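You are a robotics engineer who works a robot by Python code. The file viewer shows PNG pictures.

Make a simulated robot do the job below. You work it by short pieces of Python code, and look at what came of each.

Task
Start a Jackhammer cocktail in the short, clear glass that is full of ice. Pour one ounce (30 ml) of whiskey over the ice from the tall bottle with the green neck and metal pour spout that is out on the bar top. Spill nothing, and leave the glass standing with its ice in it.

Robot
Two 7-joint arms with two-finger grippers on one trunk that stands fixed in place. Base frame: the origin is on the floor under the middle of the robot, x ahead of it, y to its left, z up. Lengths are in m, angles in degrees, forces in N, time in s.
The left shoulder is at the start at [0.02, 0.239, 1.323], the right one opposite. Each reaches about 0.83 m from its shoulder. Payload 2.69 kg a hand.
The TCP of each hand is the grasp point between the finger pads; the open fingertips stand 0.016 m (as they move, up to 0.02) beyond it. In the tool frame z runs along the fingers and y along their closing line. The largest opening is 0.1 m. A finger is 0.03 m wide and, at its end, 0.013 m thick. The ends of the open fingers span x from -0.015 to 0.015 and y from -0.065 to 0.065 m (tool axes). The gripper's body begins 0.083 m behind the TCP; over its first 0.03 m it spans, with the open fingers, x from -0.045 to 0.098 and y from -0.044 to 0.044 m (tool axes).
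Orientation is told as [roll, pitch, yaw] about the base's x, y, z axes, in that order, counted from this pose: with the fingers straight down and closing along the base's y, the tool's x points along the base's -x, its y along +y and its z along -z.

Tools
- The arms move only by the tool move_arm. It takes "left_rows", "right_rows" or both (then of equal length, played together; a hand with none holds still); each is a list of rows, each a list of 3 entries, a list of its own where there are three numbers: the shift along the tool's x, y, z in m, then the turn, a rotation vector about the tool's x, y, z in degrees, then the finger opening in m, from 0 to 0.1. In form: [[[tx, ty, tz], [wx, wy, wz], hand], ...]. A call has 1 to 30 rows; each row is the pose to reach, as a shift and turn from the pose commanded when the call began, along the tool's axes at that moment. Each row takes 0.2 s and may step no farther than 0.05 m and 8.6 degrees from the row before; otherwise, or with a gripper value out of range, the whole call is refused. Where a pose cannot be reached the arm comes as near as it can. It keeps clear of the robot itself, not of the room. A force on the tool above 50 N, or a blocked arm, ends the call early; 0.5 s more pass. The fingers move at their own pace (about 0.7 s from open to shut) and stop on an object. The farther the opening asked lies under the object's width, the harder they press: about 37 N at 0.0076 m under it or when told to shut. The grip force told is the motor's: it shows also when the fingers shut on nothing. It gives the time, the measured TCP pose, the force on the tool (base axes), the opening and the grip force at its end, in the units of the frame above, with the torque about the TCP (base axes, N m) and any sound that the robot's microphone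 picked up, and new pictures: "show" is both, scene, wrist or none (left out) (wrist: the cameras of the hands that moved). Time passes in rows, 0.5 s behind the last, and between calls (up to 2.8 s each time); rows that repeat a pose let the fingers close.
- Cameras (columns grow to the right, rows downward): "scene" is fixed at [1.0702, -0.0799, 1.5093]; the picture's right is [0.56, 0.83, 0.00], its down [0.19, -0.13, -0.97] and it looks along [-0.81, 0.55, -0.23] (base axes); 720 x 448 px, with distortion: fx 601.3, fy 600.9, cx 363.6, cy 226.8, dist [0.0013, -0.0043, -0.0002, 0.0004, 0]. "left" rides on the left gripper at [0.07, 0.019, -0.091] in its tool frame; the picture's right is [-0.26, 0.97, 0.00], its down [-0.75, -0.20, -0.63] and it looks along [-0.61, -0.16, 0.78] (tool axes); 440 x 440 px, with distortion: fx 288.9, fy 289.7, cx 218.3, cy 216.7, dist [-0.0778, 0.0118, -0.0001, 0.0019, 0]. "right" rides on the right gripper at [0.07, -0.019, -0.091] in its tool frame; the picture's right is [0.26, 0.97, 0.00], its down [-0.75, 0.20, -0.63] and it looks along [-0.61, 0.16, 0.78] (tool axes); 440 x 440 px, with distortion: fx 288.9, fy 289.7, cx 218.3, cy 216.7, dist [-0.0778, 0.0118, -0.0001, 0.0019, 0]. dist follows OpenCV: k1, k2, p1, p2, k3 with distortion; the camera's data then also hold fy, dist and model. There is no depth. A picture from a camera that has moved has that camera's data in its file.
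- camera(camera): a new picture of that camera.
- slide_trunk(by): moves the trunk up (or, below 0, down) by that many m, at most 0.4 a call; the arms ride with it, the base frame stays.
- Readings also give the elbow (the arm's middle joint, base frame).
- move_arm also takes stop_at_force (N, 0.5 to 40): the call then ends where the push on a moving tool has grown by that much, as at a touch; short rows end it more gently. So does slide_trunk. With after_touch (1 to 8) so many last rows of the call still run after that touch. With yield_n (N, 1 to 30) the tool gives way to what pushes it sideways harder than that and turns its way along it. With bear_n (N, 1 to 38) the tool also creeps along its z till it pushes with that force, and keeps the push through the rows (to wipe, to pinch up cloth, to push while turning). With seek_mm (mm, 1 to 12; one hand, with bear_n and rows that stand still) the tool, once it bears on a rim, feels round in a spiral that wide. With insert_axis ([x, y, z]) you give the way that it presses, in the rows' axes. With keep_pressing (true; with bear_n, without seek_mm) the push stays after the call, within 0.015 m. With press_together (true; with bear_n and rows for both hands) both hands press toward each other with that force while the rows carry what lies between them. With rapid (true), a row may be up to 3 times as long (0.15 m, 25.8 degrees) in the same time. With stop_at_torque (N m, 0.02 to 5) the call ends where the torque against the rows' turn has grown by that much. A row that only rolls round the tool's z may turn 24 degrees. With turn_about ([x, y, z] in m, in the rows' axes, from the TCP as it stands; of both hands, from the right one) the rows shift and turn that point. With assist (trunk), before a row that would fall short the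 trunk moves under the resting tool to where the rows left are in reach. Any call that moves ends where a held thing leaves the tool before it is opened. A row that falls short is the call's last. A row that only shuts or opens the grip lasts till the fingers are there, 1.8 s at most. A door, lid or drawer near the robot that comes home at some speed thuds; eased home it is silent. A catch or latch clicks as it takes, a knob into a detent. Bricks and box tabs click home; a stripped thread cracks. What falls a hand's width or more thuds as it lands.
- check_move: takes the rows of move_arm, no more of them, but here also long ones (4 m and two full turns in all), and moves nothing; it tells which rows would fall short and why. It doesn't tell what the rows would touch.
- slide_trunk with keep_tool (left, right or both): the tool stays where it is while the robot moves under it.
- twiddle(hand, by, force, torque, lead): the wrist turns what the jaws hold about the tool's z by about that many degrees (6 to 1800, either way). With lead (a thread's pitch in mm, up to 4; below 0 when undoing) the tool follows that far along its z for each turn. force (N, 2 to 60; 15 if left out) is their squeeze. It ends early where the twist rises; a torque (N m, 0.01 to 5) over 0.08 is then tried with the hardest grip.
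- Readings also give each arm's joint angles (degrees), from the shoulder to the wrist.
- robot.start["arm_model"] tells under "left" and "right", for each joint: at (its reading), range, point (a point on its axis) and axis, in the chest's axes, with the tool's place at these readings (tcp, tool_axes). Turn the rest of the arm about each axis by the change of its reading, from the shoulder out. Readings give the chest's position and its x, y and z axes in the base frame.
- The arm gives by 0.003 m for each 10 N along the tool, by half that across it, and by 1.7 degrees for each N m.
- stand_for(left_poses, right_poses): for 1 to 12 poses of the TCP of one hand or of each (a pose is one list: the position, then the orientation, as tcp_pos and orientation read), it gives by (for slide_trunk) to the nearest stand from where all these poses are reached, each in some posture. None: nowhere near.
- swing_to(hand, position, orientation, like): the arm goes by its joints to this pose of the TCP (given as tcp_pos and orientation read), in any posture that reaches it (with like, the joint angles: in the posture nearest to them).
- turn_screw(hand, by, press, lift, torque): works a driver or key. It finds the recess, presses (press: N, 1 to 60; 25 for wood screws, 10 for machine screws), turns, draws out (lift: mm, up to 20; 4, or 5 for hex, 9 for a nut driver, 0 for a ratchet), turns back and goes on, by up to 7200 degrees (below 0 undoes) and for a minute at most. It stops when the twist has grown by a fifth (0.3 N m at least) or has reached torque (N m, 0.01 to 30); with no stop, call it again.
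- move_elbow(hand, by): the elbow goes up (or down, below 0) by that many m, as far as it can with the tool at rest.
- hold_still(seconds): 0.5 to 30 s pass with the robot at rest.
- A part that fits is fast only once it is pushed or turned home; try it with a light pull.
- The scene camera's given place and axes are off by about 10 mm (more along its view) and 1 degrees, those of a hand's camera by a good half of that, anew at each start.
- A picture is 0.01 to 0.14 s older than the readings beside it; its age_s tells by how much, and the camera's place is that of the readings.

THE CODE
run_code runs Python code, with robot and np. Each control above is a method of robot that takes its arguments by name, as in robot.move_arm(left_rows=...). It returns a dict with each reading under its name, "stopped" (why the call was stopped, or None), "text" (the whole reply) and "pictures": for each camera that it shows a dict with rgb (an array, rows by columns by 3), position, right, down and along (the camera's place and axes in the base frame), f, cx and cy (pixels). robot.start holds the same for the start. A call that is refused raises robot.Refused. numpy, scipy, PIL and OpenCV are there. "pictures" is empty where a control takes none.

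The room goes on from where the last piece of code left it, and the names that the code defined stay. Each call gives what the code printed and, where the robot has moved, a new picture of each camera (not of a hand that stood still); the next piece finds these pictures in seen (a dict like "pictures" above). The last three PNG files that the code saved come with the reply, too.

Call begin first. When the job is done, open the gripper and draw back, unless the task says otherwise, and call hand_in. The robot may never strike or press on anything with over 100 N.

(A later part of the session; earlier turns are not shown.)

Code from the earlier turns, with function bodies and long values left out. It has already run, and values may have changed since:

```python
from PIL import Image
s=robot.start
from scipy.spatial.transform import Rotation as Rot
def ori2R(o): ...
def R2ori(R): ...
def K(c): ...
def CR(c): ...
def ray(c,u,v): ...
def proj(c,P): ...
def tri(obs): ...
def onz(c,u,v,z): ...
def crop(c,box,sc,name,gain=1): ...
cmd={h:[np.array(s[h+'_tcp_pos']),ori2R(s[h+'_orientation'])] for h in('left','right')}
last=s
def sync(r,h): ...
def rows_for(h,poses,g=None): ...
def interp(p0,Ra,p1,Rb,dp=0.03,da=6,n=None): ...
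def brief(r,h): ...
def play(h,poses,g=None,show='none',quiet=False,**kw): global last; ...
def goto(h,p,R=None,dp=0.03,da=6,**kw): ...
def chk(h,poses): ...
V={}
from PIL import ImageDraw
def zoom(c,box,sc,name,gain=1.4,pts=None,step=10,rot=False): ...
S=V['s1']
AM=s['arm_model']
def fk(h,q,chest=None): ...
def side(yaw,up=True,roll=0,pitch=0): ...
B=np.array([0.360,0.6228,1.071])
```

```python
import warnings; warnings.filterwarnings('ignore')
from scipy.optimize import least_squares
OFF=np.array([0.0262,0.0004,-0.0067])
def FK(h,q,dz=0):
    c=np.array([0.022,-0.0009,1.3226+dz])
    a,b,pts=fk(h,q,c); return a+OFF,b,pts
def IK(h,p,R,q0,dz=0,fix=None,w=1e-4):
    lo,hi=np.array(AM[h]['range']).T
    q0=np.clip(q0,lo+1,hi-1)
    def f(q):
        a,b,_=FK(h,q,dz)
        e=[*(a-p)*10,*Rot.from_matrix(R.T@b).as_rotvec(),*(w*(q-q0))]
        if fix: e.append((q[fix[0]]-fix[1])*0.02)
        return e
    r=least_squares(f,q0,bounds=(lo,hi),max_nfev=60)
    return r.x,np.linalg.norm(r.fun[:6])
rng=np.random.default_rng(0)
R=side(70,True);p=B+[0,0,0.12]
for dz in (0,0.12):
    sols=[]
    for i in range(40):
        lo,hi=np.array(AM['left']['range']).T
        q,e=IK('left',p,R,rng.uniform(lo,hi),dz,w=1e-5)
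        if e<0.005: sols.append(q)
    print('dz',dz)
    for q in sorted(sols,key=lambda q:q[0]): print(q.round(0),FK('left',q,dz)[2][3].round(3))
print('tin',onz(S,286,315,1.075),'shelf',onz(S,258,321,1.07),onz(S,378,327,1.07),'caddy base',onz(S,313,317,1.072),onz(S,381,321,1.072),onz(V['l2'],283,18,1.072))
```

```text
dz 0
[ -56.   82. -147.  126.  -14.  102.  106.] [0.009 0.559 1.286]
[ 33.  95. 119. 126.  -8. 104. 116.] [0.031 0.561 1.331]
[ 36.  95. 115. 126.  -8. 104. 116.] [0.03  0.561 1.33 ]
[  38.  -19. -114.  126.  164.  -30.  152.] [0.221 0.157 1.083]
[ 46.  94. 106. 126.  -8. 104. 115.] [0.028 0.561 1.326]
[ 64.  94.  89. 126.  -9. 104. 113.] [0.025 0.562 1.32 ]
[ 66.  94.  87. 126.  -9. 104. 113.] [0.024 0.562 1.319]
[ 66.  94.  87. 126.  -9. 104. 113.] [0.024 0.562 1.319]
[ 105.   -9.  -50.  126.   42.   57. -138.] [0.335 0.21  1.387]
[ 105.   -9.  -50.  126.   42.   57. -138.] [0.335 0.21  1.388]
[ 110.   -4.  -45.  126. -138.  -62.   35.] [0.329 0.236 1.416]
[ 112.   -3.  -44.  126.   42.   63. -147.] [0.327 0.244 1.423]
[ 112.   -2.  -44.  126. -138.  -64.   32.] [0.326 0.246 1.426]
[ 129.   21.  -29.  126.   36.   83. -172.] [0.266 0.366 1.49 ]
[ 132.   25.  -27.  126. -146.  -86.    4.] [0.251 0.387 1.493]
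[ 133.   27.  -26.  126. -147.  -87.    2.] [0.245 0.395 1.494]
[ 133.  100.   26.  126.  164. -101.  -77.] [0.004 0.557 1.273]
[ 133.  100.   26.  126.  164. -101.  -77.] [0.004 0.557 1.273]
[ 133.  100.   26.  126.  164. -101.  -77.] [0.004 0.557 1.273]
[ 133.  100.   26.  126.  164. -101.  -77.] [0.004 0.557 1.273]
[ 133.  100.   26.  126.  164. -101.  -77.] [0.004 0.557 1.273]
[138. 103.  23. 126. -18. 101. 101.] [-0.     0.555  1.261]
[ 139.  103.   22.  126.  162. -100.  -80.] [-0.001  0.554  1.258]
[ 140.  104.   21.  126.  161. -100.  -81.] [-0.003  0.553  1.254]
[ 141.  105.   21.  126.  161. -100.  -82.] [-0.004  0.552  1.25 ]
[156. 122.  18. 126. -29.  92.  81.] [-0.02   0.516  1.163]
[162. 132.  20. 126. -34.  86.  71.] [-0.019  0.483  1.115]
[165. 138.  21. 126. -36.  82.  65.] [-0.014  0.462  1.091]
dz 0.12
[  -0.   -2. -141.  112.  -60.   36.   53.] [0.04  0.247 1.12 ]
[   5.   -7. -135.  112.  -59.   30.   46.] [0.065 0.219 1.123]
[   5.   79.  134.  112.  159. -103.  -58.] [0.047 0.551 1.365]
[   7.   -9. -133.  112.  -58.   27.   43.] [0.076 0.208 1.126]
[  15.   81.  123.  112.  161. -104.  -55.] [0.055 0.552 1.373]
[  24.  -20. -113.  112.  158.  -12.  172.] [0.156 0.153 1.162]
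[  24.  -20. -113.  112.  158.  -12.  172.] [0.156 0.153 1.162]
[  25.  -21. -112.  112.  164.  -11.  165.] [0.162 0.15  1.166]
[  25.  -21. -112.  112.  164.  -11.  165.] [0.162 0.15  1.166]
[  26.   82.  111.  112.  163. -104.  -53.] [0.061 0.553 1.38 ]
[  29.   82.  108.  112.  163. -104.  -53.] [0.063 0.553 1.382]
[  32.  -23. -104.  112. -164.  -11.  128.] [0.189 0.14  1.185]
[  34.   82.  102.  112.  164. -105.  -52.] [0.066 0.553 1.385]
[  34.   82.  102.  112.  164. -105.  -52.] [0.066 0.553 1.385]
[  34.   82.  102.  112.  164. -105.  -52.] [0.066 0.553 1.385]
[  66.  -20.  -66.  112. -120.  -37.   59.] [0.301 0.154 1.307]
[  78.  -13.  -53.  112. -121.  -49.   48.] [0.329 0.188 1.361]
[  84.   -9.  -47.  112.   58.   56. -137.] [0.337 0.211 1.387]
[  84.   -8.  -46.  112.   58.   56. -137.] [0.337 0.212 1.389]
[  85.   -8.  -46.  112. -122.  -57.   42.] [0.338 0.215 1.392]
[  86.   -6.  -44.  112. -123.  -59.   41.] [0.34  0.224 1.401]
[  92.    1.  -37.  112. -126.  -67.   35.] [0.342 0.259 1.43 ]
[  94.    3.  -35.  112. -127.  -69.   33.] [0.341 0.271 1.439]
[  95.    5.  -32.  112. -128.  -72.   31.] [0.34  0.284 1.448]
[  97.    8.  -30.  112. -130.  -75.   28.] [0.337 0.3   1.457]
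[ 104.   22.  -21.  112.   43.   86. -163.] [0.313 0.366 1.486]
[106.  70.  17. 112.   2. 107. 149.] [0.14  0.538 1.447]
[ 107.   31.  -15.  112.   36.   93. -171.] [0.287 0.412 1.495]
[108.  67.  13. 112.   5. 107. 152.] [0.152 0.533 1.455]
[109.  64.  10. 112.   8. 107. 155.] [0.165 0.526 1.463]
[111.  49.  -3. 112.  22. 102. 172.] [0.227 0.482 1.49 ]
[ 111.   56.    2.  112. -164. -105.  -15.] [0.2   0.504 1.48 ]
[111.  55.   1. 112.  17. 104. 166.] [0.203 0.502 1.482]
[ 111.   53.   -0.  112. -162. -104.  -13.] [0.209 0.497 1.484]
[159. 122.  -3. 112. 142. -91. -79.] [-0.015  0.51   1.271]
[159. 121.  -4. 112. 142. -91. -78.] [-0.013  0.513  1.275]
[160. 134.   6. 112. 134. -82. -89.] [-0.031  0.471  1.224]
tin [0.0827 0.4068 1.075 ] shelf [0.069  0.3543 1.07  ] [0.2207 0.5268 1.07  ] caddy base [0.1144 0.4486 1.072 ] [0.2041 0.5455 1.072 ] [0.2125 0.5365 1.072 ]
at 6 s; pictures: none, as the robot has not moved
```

```python
for T in (2,10,10,30,30):
    r=robot.hold_still(seconds=T); print(T,r['left_ft_force'],r['left_moment'],r['right_ft_force'])
print(r['text'])
last=r
qc=np.array(r['left_joint angles'])
R=side(70,True)
pA=B+[0,0,0.24]-0.14*R[:,2]
for q0 in ([110,-4,-45,126,-138,-62,35],[130,10,-35,126,-140,-80,15]):
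    qA,e=IK('left',pA,R,np.array(q0,float),0,w=1e-4); print(pA,qA,e)
    for t in np.linspace(0,1,9):
        a,b,pts=FK('left',qc+(qA-qc)*t); print(round(t,2),a,b[:,2],'el',pts[3],'wr',pts[5])
```

```text
2 [0.4, 0.1, -0.4] [-0.01, -0.01, 0.0] [0.2, 0.1, 0.1]
10 [0.7, 0.9, -0.2] [-0.02, -0.03, 0.02] [0.6, -0.2, 0.1]
10 [-0.4, 0.2, -0.4] [-0.04, -0.02, 0.02] [-0.1, 0.6, -0.4]
30 [0.6, 0.2, -0.5] [0.01, -0.03, -0.01] [0.5, 0.4, 0.6]
30 [-0.1, 0.5, 0.6] [0.01, 0.0, -0.02] [-0.3, -0.2, -1.1]
time_s: 88.3
left_tcp_pos: [0.358, 0.4005, 1.469]
left_orientation: [0.1, -24.7, 105.3]
left_ft_force: [-0.1, 0.5, 0.6]
left_mean force: [-0.01, 0.0, -0.02]
left_moment: [0.01, 0.0, -0.02]
left_gripper_width: 0.1001
left_grasp_force: 0.0
left_joint angles: [164.6, -22.7, -45.5, 89.8, 5.3, -83.1, 64.6]
left_elbow: [0.1185, 0.1329, 1.6102]
right_tcp_pos: [0.4298, 0.0391, 1.3978]
right_orientation: [-0.2, 0.0, 0.0]
right_ft_force: [-0.3, -0.2, -1.1]
right_mean force: [0.02, -0.02, 0.02]
right_moment: [0.03, 0.0, 0.02]
right_gripper_width: 0.1002
right_grasp_force: 0.0
right_joint angles: [153.5, -10.7, 42.2, 65.7, -11.0, -87.0, 42.8]
right_elbow: [0.1781, -0.1602, 1.5927]
trunk travel left (down, up): [-0.55, 0.14]
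chest position: [0.0219, -0.0009, 1.3225]
chest axes: [[0.9999, 0.0, -0.0172], [0.0, 1.0, 0.0], [0.0172, 0.0, 0.9999]]
[0.3121 0.4912 1.311 ] [ 146.0529  -23.      -25.8198  144.     -107.6851  -56.49      0.8114] 0.21114355214708555
0.0 [0.3578 0.3999 1.4697] [-0.093   0.4033 -0.9104] el [0.1204 0.1328 1.6122] wr [0.3506 0.3168 1.663 ]
0.12 [0.3259 0.4297 1.4425] [-0.3115  0.5239 -0.7928] el [0.1327 0.1318 1.6072] wr [0.3635 0.3219 1.6117]
0.25 [0.2993 0.4548 1.4278] [-0.4687  0.6363 -0.6128] el [0.1447 0.1307 1.6017] wr [0.3691 0.324  1.5601]
0.38 [0.2828 0.4756 1.421 ] [-0.5407  0.7406 -0.399 ] el [0.1565 0.1296 1.5957] wr [0.3673 0.3234 1.5095]
0.5 [0.2784 0.4917 1.416 ] [-0.5181  0.8344 -0.1881] el [0.1679 0.1284 1.5891] wr [0.3583 0.3203 1.4613]
0.62 [0.2851 0.5026 1.4064] [-0.4082  0.9127 -0.0176] el [0.179  0.1273 1.5822] wr [0.3426 0.3152 1.4168]
0.75 [0.299  0.5072 1.387 ] [-0.2342  0.9688  0.0813] el [0.1897 0.1261 1.5747] wr [0.3208 0.3083 1.3771]
0.88 [0.3136 0.5044 1.355 ] [-0.0308  0.9955  0.09  ] el [0.2    0.1249 1.5669] wr [0.2937 0.3    1.3432]
1.0 [0.3217 0.4933 1.3107] [0.1615 0.9868 0.0061] el [0.2099 0.1236 1.5586] wr [0.2624 0.2907 1.3162]
[0.3121 0.4912 1.311 ] [ 152.6783   -6.2818  -16.2931  144.     -109.1979  -74.5835   -5.785 ] 0.21113997330675055
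0.0 [0.3578 0.3999 1.4697] [-0.093   0.4033 -0.9104] el [0.1204 0.1328 1.6122] wr [0.3506 0.3168 1.663 ]
0.12 [0.3197 0.4282 1.4367] [-0.3356  0.4724 -0.815 ] el [0.13   0.1425 1.612 ] wr [0.3622 0.331  1.6104]
0.25 [0.2868 0.4521 1.4167] [-0.5189  0.5509 -0.6536] el [0.1395 0.1523 1.6113] wr [0.3669 0.3388 1.5574]
0.38 [0.2645 0.4731 1.4061] [-0.6169  0.6439 -0.4526] el [0.1488 0.162  1.61  ] wr [0.3646 0.3408 1.5056]
0.5 [0.2556 0.4913 1.3994] [-0.6156  0.7484 -0.2468] el [0.158  0.1718 1.6081] wr [0.3555 0.3376 1.4567]
0.62 [0.2605 0.5053 1.3906] [-0.5156  0.8537 -0.0728] el [0.1669 0.1815 1.6057] wr [0.34   0.3299 1.4122]
0.75 [0.2768 0.5123 1.3744] [-0.3327  0.9423  0.0382] el [0.1755 0.1913 1.6028] wr [0.3187 0.3188 1.3733]
0.88 [0.2993 0.5093 1.3479] [-0.0948  0.9933  0.066 ] el [0.1839 0.201  1.5994] wr [0.2925 0.3054 1.3411]
1.0 [0.3217 0.4933 1.3107] [0.1615 0.9868 0.0061] el [0.192  0.2107 1.5956] wr [0.2624 0.2907 1.3162]
at 88 s; pictures: scene
```

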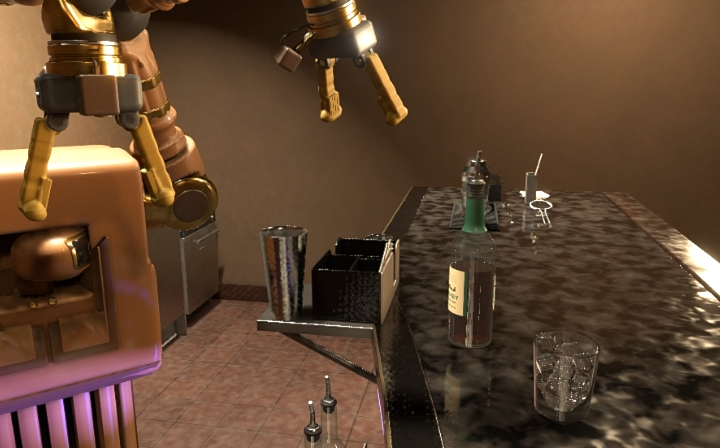

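```python
r=goto('left',[0.54,0.48,1.40],ori2R([0,0,60]))
r=goto('left',[0.57,0.52,1.29],ori2R([0,0,60]),show='wrist')
V['l3']=r['pictures']['left']
G=np.array([0.5957,0.5702,1.164])
def circ(c,r,n=40): a=np.linspace(0,2*np.pi,n,endpoint=False); return np.array(c)+r*np.c_[np.cos(a),np.sin(a),0*a]
print(proj(V['l3'],G))
zoom(V['l3'],(130,80,330,280),5,'a.png',1.6,pts=circ(G,0.043))
```

```text
left t 91.0 pos [0.5262, 0.4762, 1.4042] ori [1.3, -0.5, 62.8] F [0.1, 0.1, -0.2] M [0.03, -0.01, 0.02] w 0.1001 gf 0.0 q [136.5, 15.5, -28.8, 32.8, 8.7, -101.4, 33.4] el [0.2527, 0.3357, 1.5295] stop None
left t 92.6 pos [0.5535, 0.5211, 1.2943] ori [1.0, -0.5, 62.5] F [0.4, -0.2, -0.6] M [0.03, 0.04, 0.02] w 0.1001 gf 0.1 q [127.1, 21.7, -22.6, 34.5, 5.2, -89.1, 32.1] el [0.2703, 0.3703, 1.4809] stop None
[[219.2946 178.8214]]
at 93 s; pictures: scene, left, a.png
```

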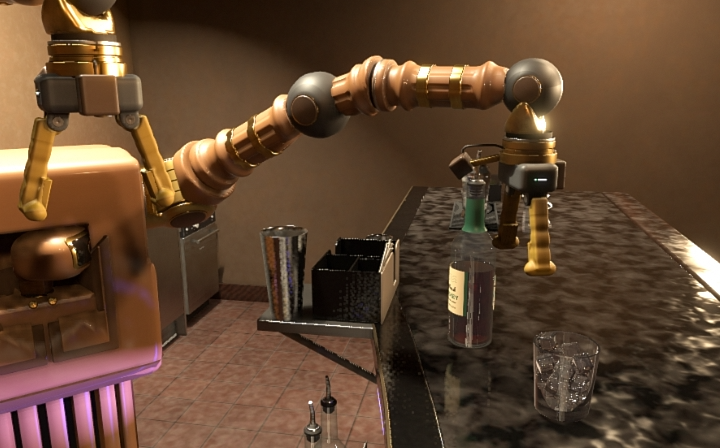

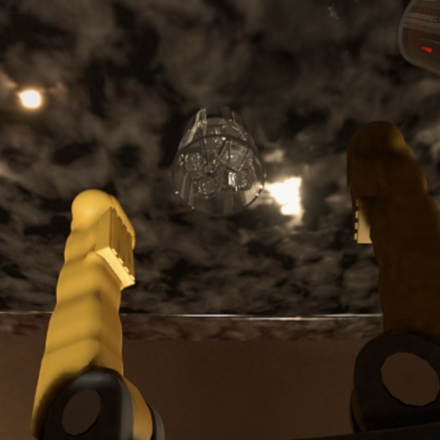

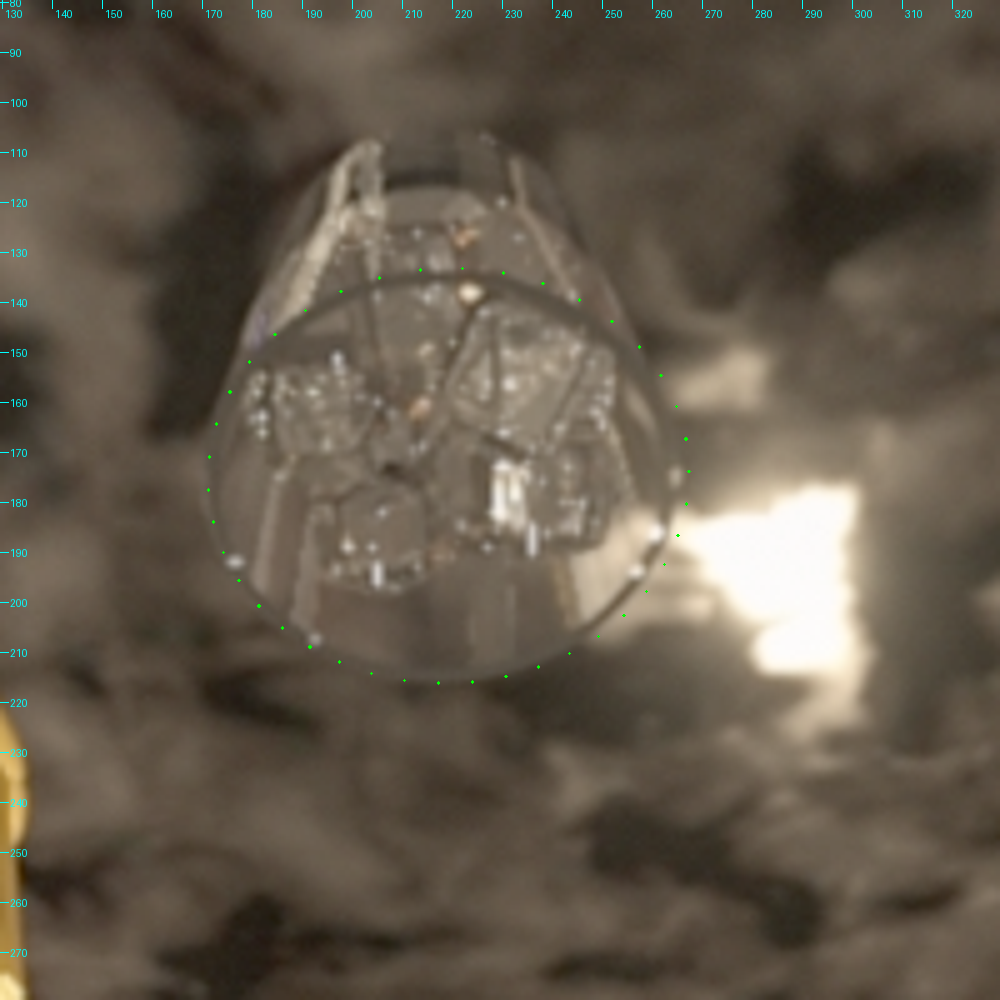

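```python
print(r['text'])
r=robot.hold_still(seconds=0.5); brief(r,'left')
```

```text
time_s: 92.6
left_tcp_pos: [0.5535, 0.5211, 1.2943]
left_orientation: [1.0, -0.5, 62.5]
left_ft_force: [0.4, -0.2, -0.6]
left_moment: [0.03, 0.04, 0.02]
left_gripper_width: 0.1001
left_grasp_force: 0.1
left_joint angles: [127.1, 21.7, -22.6, 34.5, 5.2, -89.1, 32.1]
left_elbow: [0.2703, 0.3703, 1.4809]
right_tcp_pos: [0.4279, 0.0399, 1.3977]
right_orientation: [-0.2, 0.0, 0.0]
right_ft_force: [0.6, -0.7, -0.2]
right_moment: [-0.01, 0.0, -0.01]
right_gripper_width: 0.1002
right_grasp_force: 0.1
right_joint angles: [153.6, -10.6, 42.2, 66.1, -10.9, -86.8, 42.9]
right_elbow: [0.1782, -0.1578, 1.5935]
left joints allow a turn about the tool's z of: [0.0, 0.0]
trunk travel left (down, up): [-0.55, 0.14]
chest position: [0.0245, -0.0001, 1.3248]
chest axes: [[0.9998, 0.0, -0.0174], [0.0, 1.0, -0.0002], [0.0174, 0.0002, 0.9998]]
left t 93.1 pos [0.5536, 0.521, 1.2941] ori [0.9, -0.5, 62.5] F [-0.2, -0.5, 0.2] M [0.0, -0.04, 0.0] w 0.1001 gf 0.1 q [127.1, 21.7, -22.6, 34.6, 5.2, -89.0, 32.1] el [0.2703, 0.3703, 1.4809] stop None
at 93 s; pictures: scene
```

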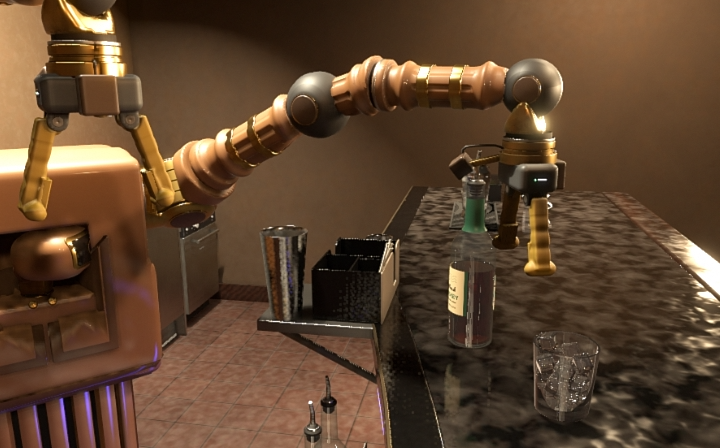

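```python
_play=play
def play(h,poses,tol=(0.004,1.5),**kw):
    r=_play(h,poses,**kw)
    dp=np.linalg.norm(np.array(r[h+'_tcp_pos'])-cmd[h][0]); da=np.degrees(Rot.from_matrix(cmd[h][1].T@ori2R(r[h+'_orientation'])).magnitude())
    if dp>tol[0] or da>tol[1]:
        print('DEVIATION',dp,da); sync(r,h)
    return r
sync(r,'left');sync(r,'right')
r=goto('left',[0.50,0.42,1.31],ori2R([0,0,60]))
r=goto('right',[0.45,-0.08,1.28],ori2R([0,0,0]))
r=robot.slide_trunk(by=0.12); last=r; sync(r,'left');sync(r,'right'); print(r['text'])
qc=np.array(r['left_joint angles']);DZ=r['chest position'][2]-1.3226
R=side(70,True)
for pA in (np.array([0.46,0.50,1.33]),np.array([0.48,0.50,1.30])):
  for yaw in (55,):
    R=side(yaw)
    qA,e=IK('left',pA,R,np.array([95,0,-40,120,-125,-65,35.]),DZ,w=1e-4); print(pA,qA,e)
    for t in np.linspace(0,1,9):
        a,b,pts=FK('left',qc+(qA-qc)*t,DZ); print(round(t,2),a,b[:,2],'el',pts[3],'wr',pts[5])
```

```text
left t 94.6 pos [0.5002, 0.419, 1.3084] ori [-0.2, -1.2, 60.1] F [-0.5, 0.9, 0.4] M [-0.02, 0.0, 0.02] w 0.1001 gf 0.0 q [149.5, 7.8, -22.9, 76.5, 5.4, -70.6, 35.0] el [0.204, 0.2933, 1.5842] stop None
right t 97.2 pos [0.4496, -0.0831, 1.2797] ori [0.2, -0.1, 0.1] F [-0.8, -0.6, 0.3] M [0.03, 0.0, 0.03] w 0.1002 gf 0.1 q [152.5, 2.8, 31.6, 94.5, -18.7, -62.9, 36.1] el [0.1915, -0.2389, 1.5999] stop None
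time_s: 99.9
left_tcp_pos: [0.4994, 0.4187, 1.4294]
left_orientation: [-0.3, -1.0, 60.2]
left_ft_force: [-0.3, -0.4, 1.0]
left_moment: [0.0, 0.02, 0.02]
left_gripper_width: 0.1001
left_grasp_force: 0.1
left_joint angles: [150.0, 8.1, -22.4, 76.8, 4.7, -70.7, 35.4]
left_elbow: [0.2045, 0.292, 1.7045]
right_tcp_pos: [0.4506, -0.0821, 1.4002]
right_orientation: [0.2, -0.1, 0.1]
right_ft_force: [-0.1, 0.1, 0.7]
right_moment: [-0.02, 0.0, -0.01]
right_gripper_width: 0.1002
right_grasp_force: 0.0
right_joint angles: [152.5, 3.4, 32.4, 94.9, -19.6, -63.1, 37.0]
right_elbow: [0.1936, -0.2409, 1.7195]
trunk travel left (down, up): [-0.67, 0.02]
chest position: [0.0245, -0.0001, 1.4422]
chest axes: [[0.9998, 0.0, -0.0174], [0.0, 1.0, -0.0001], [0.0174, 0.0001, 0.9998]]
[0.46 0.5  1.33] [ 117.096   -21.857   -36.1391  127.2727 -134.4473  -59.2466   29.4127] 2.0127739658685397e-05
0.0 [0.5008 0.4179 1.4313] [ 0.0296  0.0131 -0.9994] el [0.2018 0.2944 1.704 ] wr [0.4685 0.4148 1.6428]
0.12 [0.4543 0.462  1.3933] [-0.2202  0.3091 -0.9251] el [0.2214 0.2743 1.6929] wr [0.4732 0.3983 1.5896]
0.25 [0.4165 0.5028 1.3838] [-0.3839  0.5772 -0.7207] el [0.2396 0.2541 1.6793] wr [0.469  0.3841 1.5382]
0.38 [0.3961 0.5342 1.3925] [-0.424   0.7891 -0.4443] el [0.256  0.2338 1.6635] wr [0.4568 0.3721 1.4902]
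0.5 [0.3954 0.5524 1.4064] [-0.334   0.9279 -0.1654] el [0.2703 0.2135 1.6456] wr [0.4376 0.3619 1.447 ]
0.62 [0.4107 0.5562 1.4133] [-0.1373  0.9892  0.051 ] el [0.2823 0.1933 1.6261] wr [0.4127 0.3531 1.4095]
0.75 [0.4338 0.5467 1.4043] [0.1187 0.9801 0.1587] el [0.2917 0.1733 1.6052] wr [0.3833 0.3455 1.3785]
0.88 [0.4537 0.5267 1.3758] [0.3748 0.9167 0.1384] el [0.2984 0.1534 1.5832] wr [0.3508 0.3385 1.3542]
1.0 [0.46 0.5  1.33] [0.5735 0.8191 0.    ] el [0.3023 0.1339 1.5606] wr [0.3163 0.3317 1.3367]
[0.48 0.5  1.3 ] [ 112.0145  -20.5504  -35.2808  120.98   -130.2691  -59.0551   26.966 ] 1.6476661803545274e-05
0.0 [0.5008 0.4179 1.4313] [ 0.0296  0.0131 -0.9994] el [0.2018 0.2944 1.704 ] wr [0.4685 0.4148 1.6428]
0.12 [0.4584 0.4614 1.3909] [-0.2154  0.3038 -0.928 ] el [0.2241 0.2752 1.6905] wr [0.4763 0.3988 1.5878]
0.25 [0.4242 0.5016 1.3776] [-0.3775  0.5686 -0.7309] el [0.2448 0.2559 1.6742] wr [0.4753 0.3847 1.5341]
0.38 [0.4064 0.5329 1.3816] [-0.42    0.7807 -0.4626] el [0.2633 0.2364 1.6554] wr [0.4663 0.3726 1.4831]
0.5 [0.4076 0.5516 1.3908] [-0.335   0.923  -0.1892] el [0.2793 0.217  1.6344] wr [0.45   0.3621 1.4363]
0.62 [0.4244 0.5562 1.3934] [-0.1437  0.9892  0.0269] el [0.2926 0.1977 1.6114] wr [0.4277 0.3531 1.3946]
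0.75 [0.4491 0.5473 1.3807] [0.1094 0.9841 0.1397] el [0.3029 0.1784 1.5871] wr [0.4004 0.3452 1.3588]
0.88 [0.4711 0.5274 1.3491] [0.3674 0.9211 0.1285] el [0.31   0.1594 1.5616] wr [0.3696 0.3382 1.3295]
1.0 [0.48 0.5  1.3 ] [0.5735 0.8191 0.    ] el [0.3138 0.1406 1.5356] wr [0.3363 0.3317 1.3067]
at 100 s; pictures: scene, right, left
```

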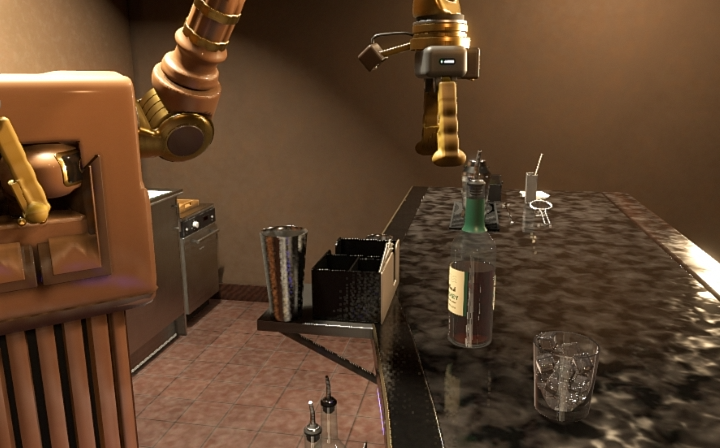

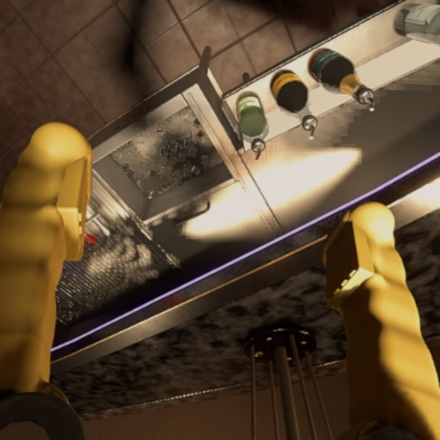

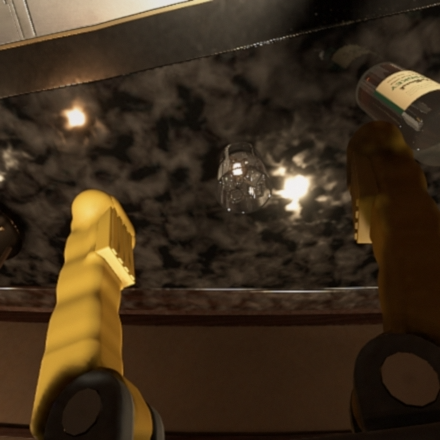

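```python
def qpath(h,qs,n):
    out=[]
    for a,b,k in zip(qs[:-1],qs[1:],n):
        for t in np.linspace(0,1,k+1)[1:]:
            p,R,_=FK(h,a+(b-a)*t,DZ); out.append((p,R))
    return out
q1,e=IK('left',np.array([0.57,0.27,1.42]),ori2R([0,0,60]),qc,DZ);print(q1,e)
q2,e=IK('left',np.array([0.57,0.42,1.33]),side(45),np.array([95,-10,-40,100,-125,-65,35.]),DZ);print(q2,e)
path=qpath('left',[qc,q1,q2],[6,22])
for p,R in path[::2]: print(p,R[:,2],R[:,0],'dist spout',np.linalg.norm(p[:2]-B[:2]).round(3))
chk('left',path);
```

```text
[139.3433  -4.1475 -13.6554  63.4955  12.2485 -77.4347  49.4652] 2.4607528281323787e-05
[ 120.356   -23.      -26.4706  112.0846 -129.9751  -56.2076   13.159 ] 3.0286591562289596e-05
[0.5153 0.3969 1.4328] [ 0.0285  0.0171 -0.9994] [-0.4938 -0.869  -0.029 ] dist spout 0.274
[0.5413 0.35   1.4316] [ 0.0224  0.0174 -0.9995] [-0.4922 -0.87   -0.0262] dist spout 0.328
[0.562  0.2978 1.4251] [ 0.0096  0.008  -0.9999] [-0.4963 -0.8681 -0.0117] dist spout 0.383
[0.5595 0.2932 1.4038] [-0.054   0.1236 -0.9908] [-0.5455 -0.8348 -0.0744] dist spout 0.385
[0.5389 0.3385 1.3827] [-0.1477  0.3612 -0.9207] [-0.6572 -0.7315 -0.1815] dist spout 0.336
[0.5217 0.3799 1.3748] [-0.209   0.5741 -0.7916] [-0.7801 -0.586  -0.219 ] dist spout 0.292
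[0.5104 0.4148 1.3769] [-0.226   0.7503 -0.6212] [-0.8915 -0.4163 -0.1785] dist spout 0.257
[0.5066 0.4416 1.3848] [-0.1928  0.8815 -0.4309] [-0.968  -0.2425 -0.063 ] dist spout 0.233
[0.5103 0.4591 1.3941] [-0.1098  0.9636 -0.2437] [-0.9899 -0.0841  0.1135] dist spout 0.222
[0.5204 0.4673 1.4007] [ 0.0158  0.9966 -0.0813] [-0.9437  0.0417  0.328 ] dist spout 0.223
[0.5347 0.4669 1.401 ] [0.1716 0.9844 0.0383] [-0.8249  0.1223  0.5518] dist spout 0.234
[0.5499 0.4592 1.3927] [0.3413 0.9343 0.1026] [-0.6392  0.1507  0.7541] dist spout 0.251
[0.5627 0.4459 1.3745] [0.5066 0.8556 0.1057] [-0.4017  0.1257  0.907 ] dist spout 0.269
[0.5697 0.4291 1.3469] [0.6493 0.7589 0.0488] [-0.1354  0.0522  0.9894] dist spout 0.285
every row is in reach
at 100 s; pictures: scene
```

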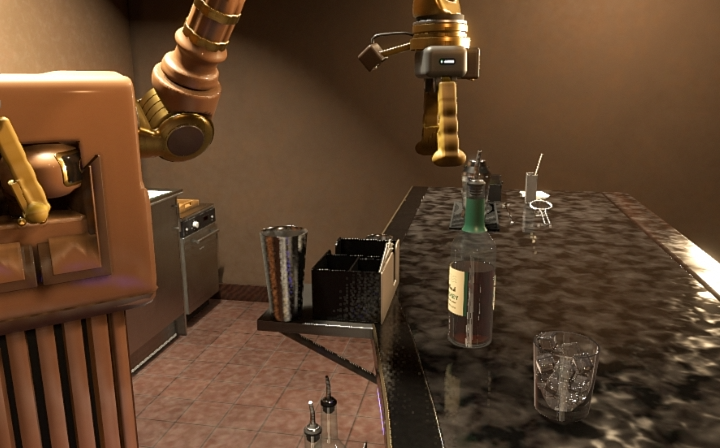

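```python
r=play('left',path[:16])
r=play('left',path[16:])
print(r['text'])
```

```text
Traceback (most recent call last):
  File "code14", line 2, in <module>
    r=play('left',path[:16])
  File "code12", line 4, in play
    r=_play(h,poses,**kw)
  File "code3", line 23, in play
    r=robot.move_arm(**a,**kw); last=r
Refused: row 12 steps farther than a row can; nothing moved
at 100 s; pictures: scene
```

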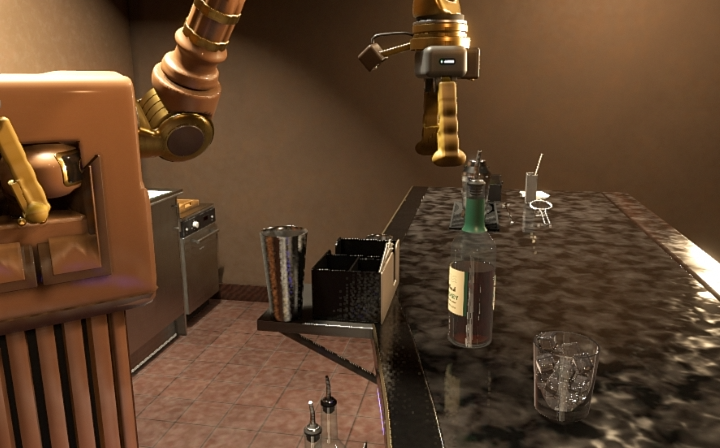

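```python
path=qpath('left',[qc,q1,q2],[7,34])
r=play('left',path[:16])
r=play('left',path[16:29])
r=play('left',path[29:])
print(r['text'])
```

```text
left t 103.6 pos [0.5156, 0.3964, 1.3758] ori [42.0, -12.2, 31.9] F [-0.3, -0.3, -0.3] M [0.03, 0.0, -0.01] w 0.1001 gf 0.1 q [132.5, -14.9, -25.7, 76.5, -15.2, -68.9, 33.7] el [0.2706, 0.1678, 1.6391] stop None
left t 106.7 pos [0.5302, 0.4684, 1.4031] ori [89.6, 27.9, -6.5] F [-0.5, 0.2, -0.7] M [0.03, -0.01, 0.02] w 0.1001 gf 0.1 q [128.3, -13.7, -18.8, 94.6, -82.5, -66.5, 26.7] el [0.2857, 0.1681, 1.6198] stop None
left t 109.7 pos [0.5711, 0.42, 1.33] ori [82.0, 89.6, -53.2] F [-0.1, -0.6, -0.5] M [-0.03, -0.01, 0.0] w 0.1001 gf 0.0 q [124.7, -11.8, -16.1, 111.3, -132.9, -66.1, 4.1] el [0.2989, 0.1806, 1.5991] stop None
time_s: 109.7
left_tcp_pos: [0.5711, 0.42, 1.33]
left_orientation: [82.0, 89.6, -53.2]
left_ft_force: [-0.1, -0.6, -0.5]
left_moment: [-0.03, -0.01, 0.0]
left_gripper_width: 0.1001
left_grasp_force: 0.0
left_joint angles: [124.7, -11.8, -16.1, 111.3, -132.9, -66.1, 4.1]
left_elbow: [0.2989, 0.1806, 1.5991]
right_tcp_pos: [0.4499, -0.083, 1.4011]
right_orientation: [0.2, -0.1, 0.1]
right_ft_force: [0.3, 0.1, 0.3]
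right_moment: [-0.02, 0.04, -0.03]
right_gripper_width: 0.1002
right_grasp_force: 0.2
right_joint angles: [152.5, 3.5, 32.4, 95.0, -19.6, -63.0, 37.0]
right_elbow: [0.1916, -0.2436, 1.7173]
left joints allow a turn about the tool's z of: [20.0, -220.0]
trunk travel left (down, up): [-0.67, 0.02]
chest position: [0.0252, 0.0001, 1.4428]
chest axes: [[0.9998, 0.0, -0.0173], [0.0, 1.0, -0.0002], [0.0173, 0.0002, 0.9998]]
at 110 s; pictures: scene, left
```

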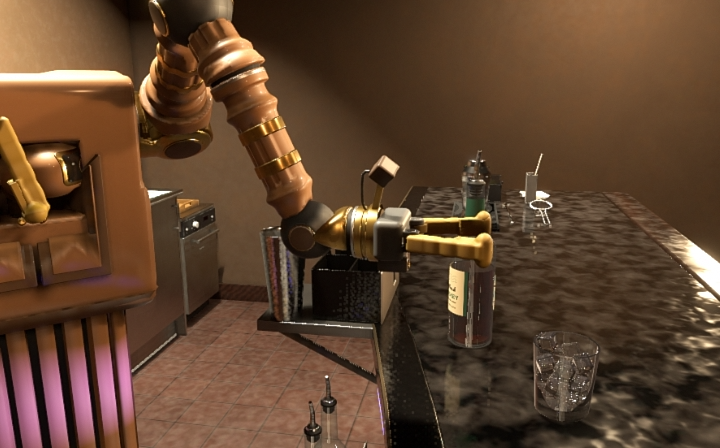

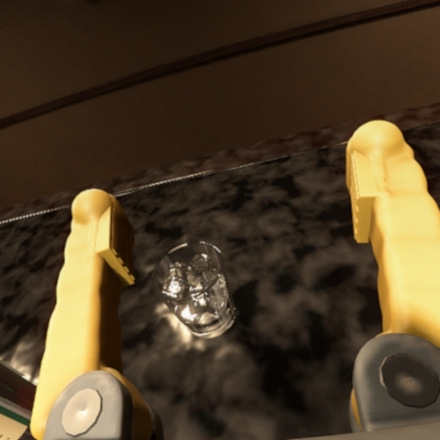

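```python
p0,Rc=cmd['left']
for a in (20,40,90,130):
    print(a,end=' ');chk('left',interp(p0,Rc,p0,Rc@Rot.from_euler('z',a,degrees=True).as_matrix(),da=8))
YAW=70
R=side(YAW);z=R[:,2];pg=B+[0,0,0.115]
way=[(pg-0.13*z+[0.03,0,0.10],R),(pg-0.11*z,R),(pg,R),(pg+[0,0,0.05],R),(np.array([0.41,0.635,1.24]),side(YAW,roll=60)),(np.array([0.37,0.645,1.23]),side(YAW,roll=90)),(np.array([0.40,0.635,1.32]),side(YAW,roll=125))]
for i in range(1,len(way)+1):
    print(i,end=' ');chk('left',way[:i])
```

```text
20 every row is in reach
40 every row is in reach
90 every row is in reach
130 every row is in reach
1 every row is in reach
2 every row is in reach
3 every row is in reach
4 every row is in reach
5 every row is in reach
6 every row is in reach
7 every row is in reach
at 110 s; pictures: scene
```

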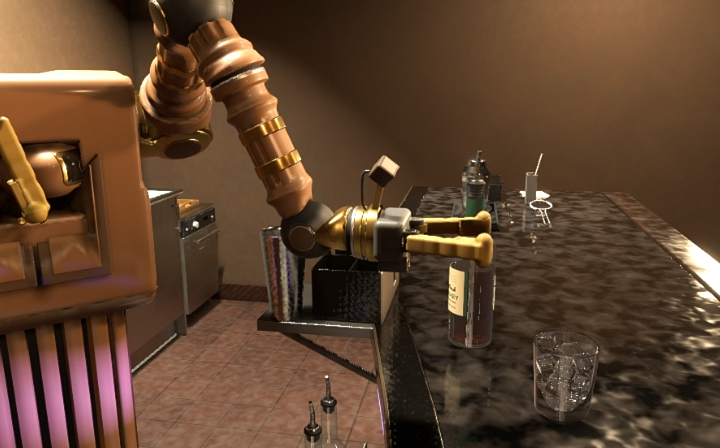

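```python
r=goto('left',[0.46,0.46,1.30],side(YAW))
r=goto('left',[0.46,0.46,1.30],side(YAW,roll=120),da=8)
r=goto('left',[0.46,0.46,1.30],side(YAW),da=8)
r=goto('left',way[0][0],side(YAW),show='wrist')
V['l4']=r['pictures']['left']
zoom(V['l4'],(0,0,440,440),2.5,'a.png',1.4,step=20,pts=np.r_[circ(B,0.038),circ(B+[0,0,0.14],0.038),circ(B+[0,0,0.2],0.02,20)])
```

```text
left t 111.4 pos [0.4615, 0.4611, 1.2996] ori [-10.5, 89.7, -120.7] F [-0.1, -0.4, 0.4] M [0.02, 0.01, 0.0] w 0.1001 gf 0.1 q [122.7, -7.9, -11.1, 117.1, -108.6, -75.2, -0.7] el [0.3047, 0.2, 1.5931] stop None
left t 115.0 pos [0.4616, 0.4604, 1.3015] ori [-89.7, -30.0, 159.9] F [-0.7, 0.0, 0.1] M [0.01, 0.0, 0.01] w 0.1001 gf 0.1 q [122.2, -11.2, -13.5, 117.0, -106.8, -71.7, -119.8] el [0.3019, 0.1839, 1.5871] stop None
left t 118.5 pos [0.4622, 0.4602, 1.3006] ori [1.3, 89.6, -109.1] F [-0.8, -0.1, 0.2] M [0.0, 0.03, 0.0] w 0.1001 gf 0.0 q [124.3, 4.4, -2.3, 117.2, -115.3, -87.5, -5.7] el [0.3052, 0.2662, 1.6024] stop None
left t 120.8 pos [0.3476, 0.5019, 1.2872] ori [27.0, 89.7, -83.2] F [0.2, -1.1, 0.0] M [-0.02, 0.0, 0.03] w 0.1001 gf 0.1 q [121.8, 10.2, -10.6, 136.0, -124.2, -95.4, 15.2] el [0.3037, 0.2986, 1.5837] stop None
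at 121 s; pictures: scene, left, a.png
```

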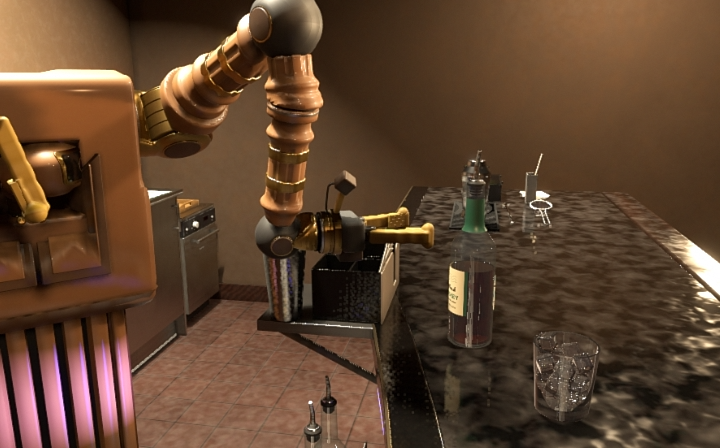

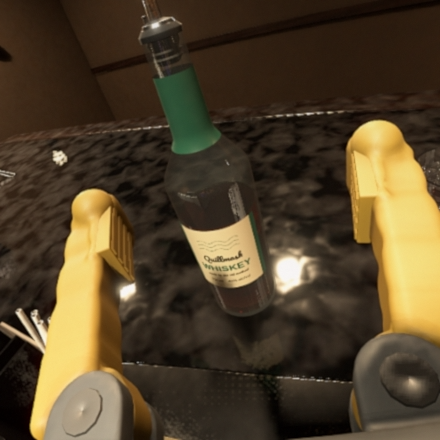

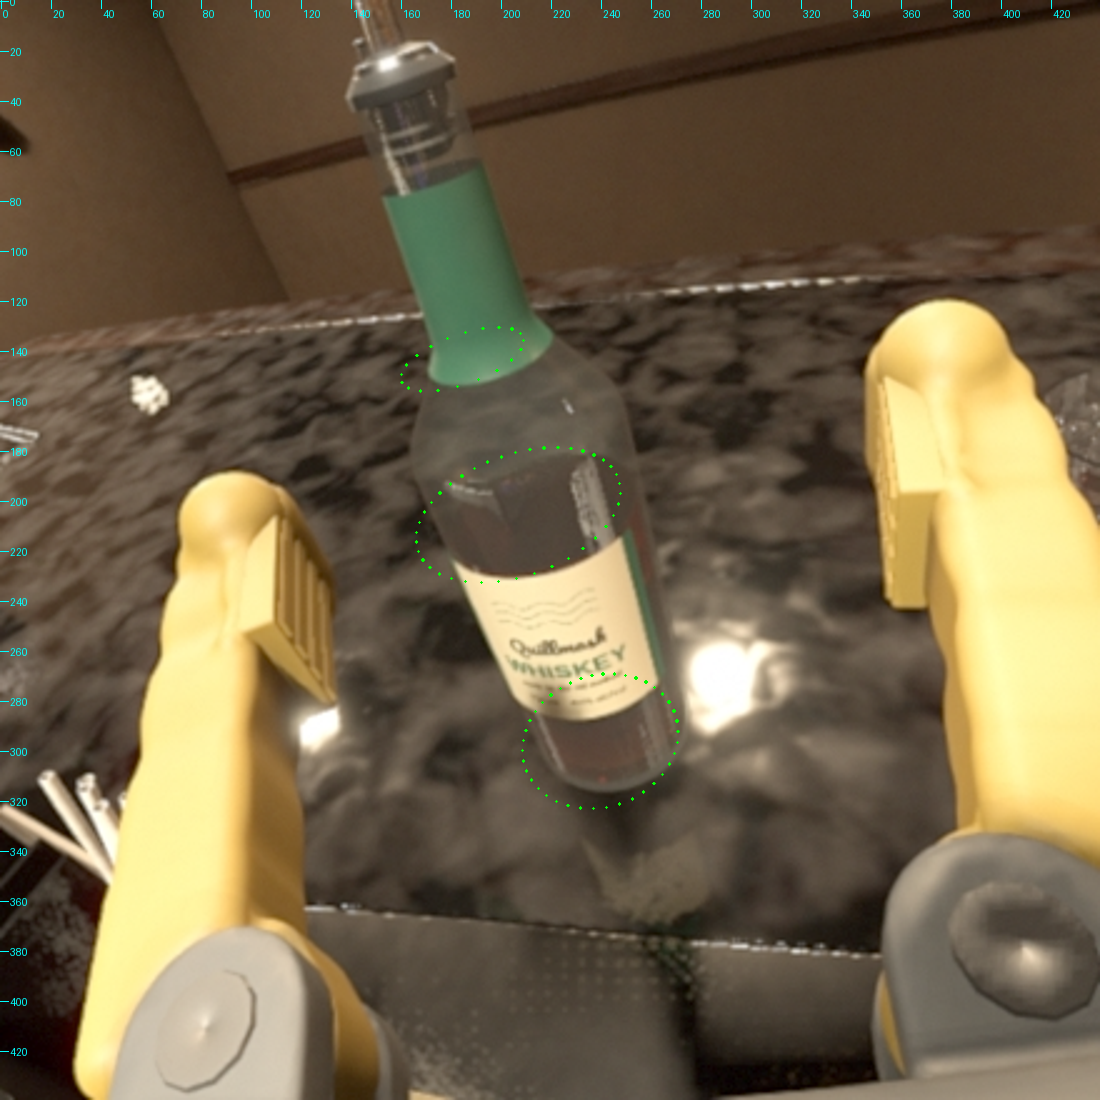

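```python
RD={'l4':r}
r=goto('left',[0.35,0.51,1.37],side(YAW),show='wrist'); V['l5']=r['pictures']['left'];RD['l5']=r
r=goto('left',[0.45,0.52,1.37],side(105),show='wrist'); V['l6']=r['pictures']['left'];RD['l6']=r
zoom(V['l5'],(110,60,290,280),5,'a.png',1.3)
zoom(V['l6'],(0,60,260,320),4,'b.png',1.3)
zoom(V['l4'],(60,100,420,300),4,'c.png',0.8)
```

```text
left t 122.1 pos [0.3518, 0.5109, 1.3696] ori [7.6, 89.7, -102.6] F [0.0, 1.8, -0.3] M [-0.01, 0.01, 0.04] w 0.1001 gf 0.1 q [141.0, 7.4, -16.4, 141.9, -127.7, -87.1, 4.9] el [0.2405, 0.2873, 1.6724] stop None
left t 124.0 pos [0.4508, 0.5218, 1.3692] ori [-42.3, 89.9, -117.7] F [-0.1, -0.6, 0.5] M [-0.03, -0.02, 0.04] w 0.1001 gf 0.1 q [126.6, 7.8, -6.8, 92.4, -85.5, -91.5, -32.9] el [0.2909, 0.2877, 1.6099] stop None
at 124 s; pictures: scene, left, a.png, b.png, c.png
```

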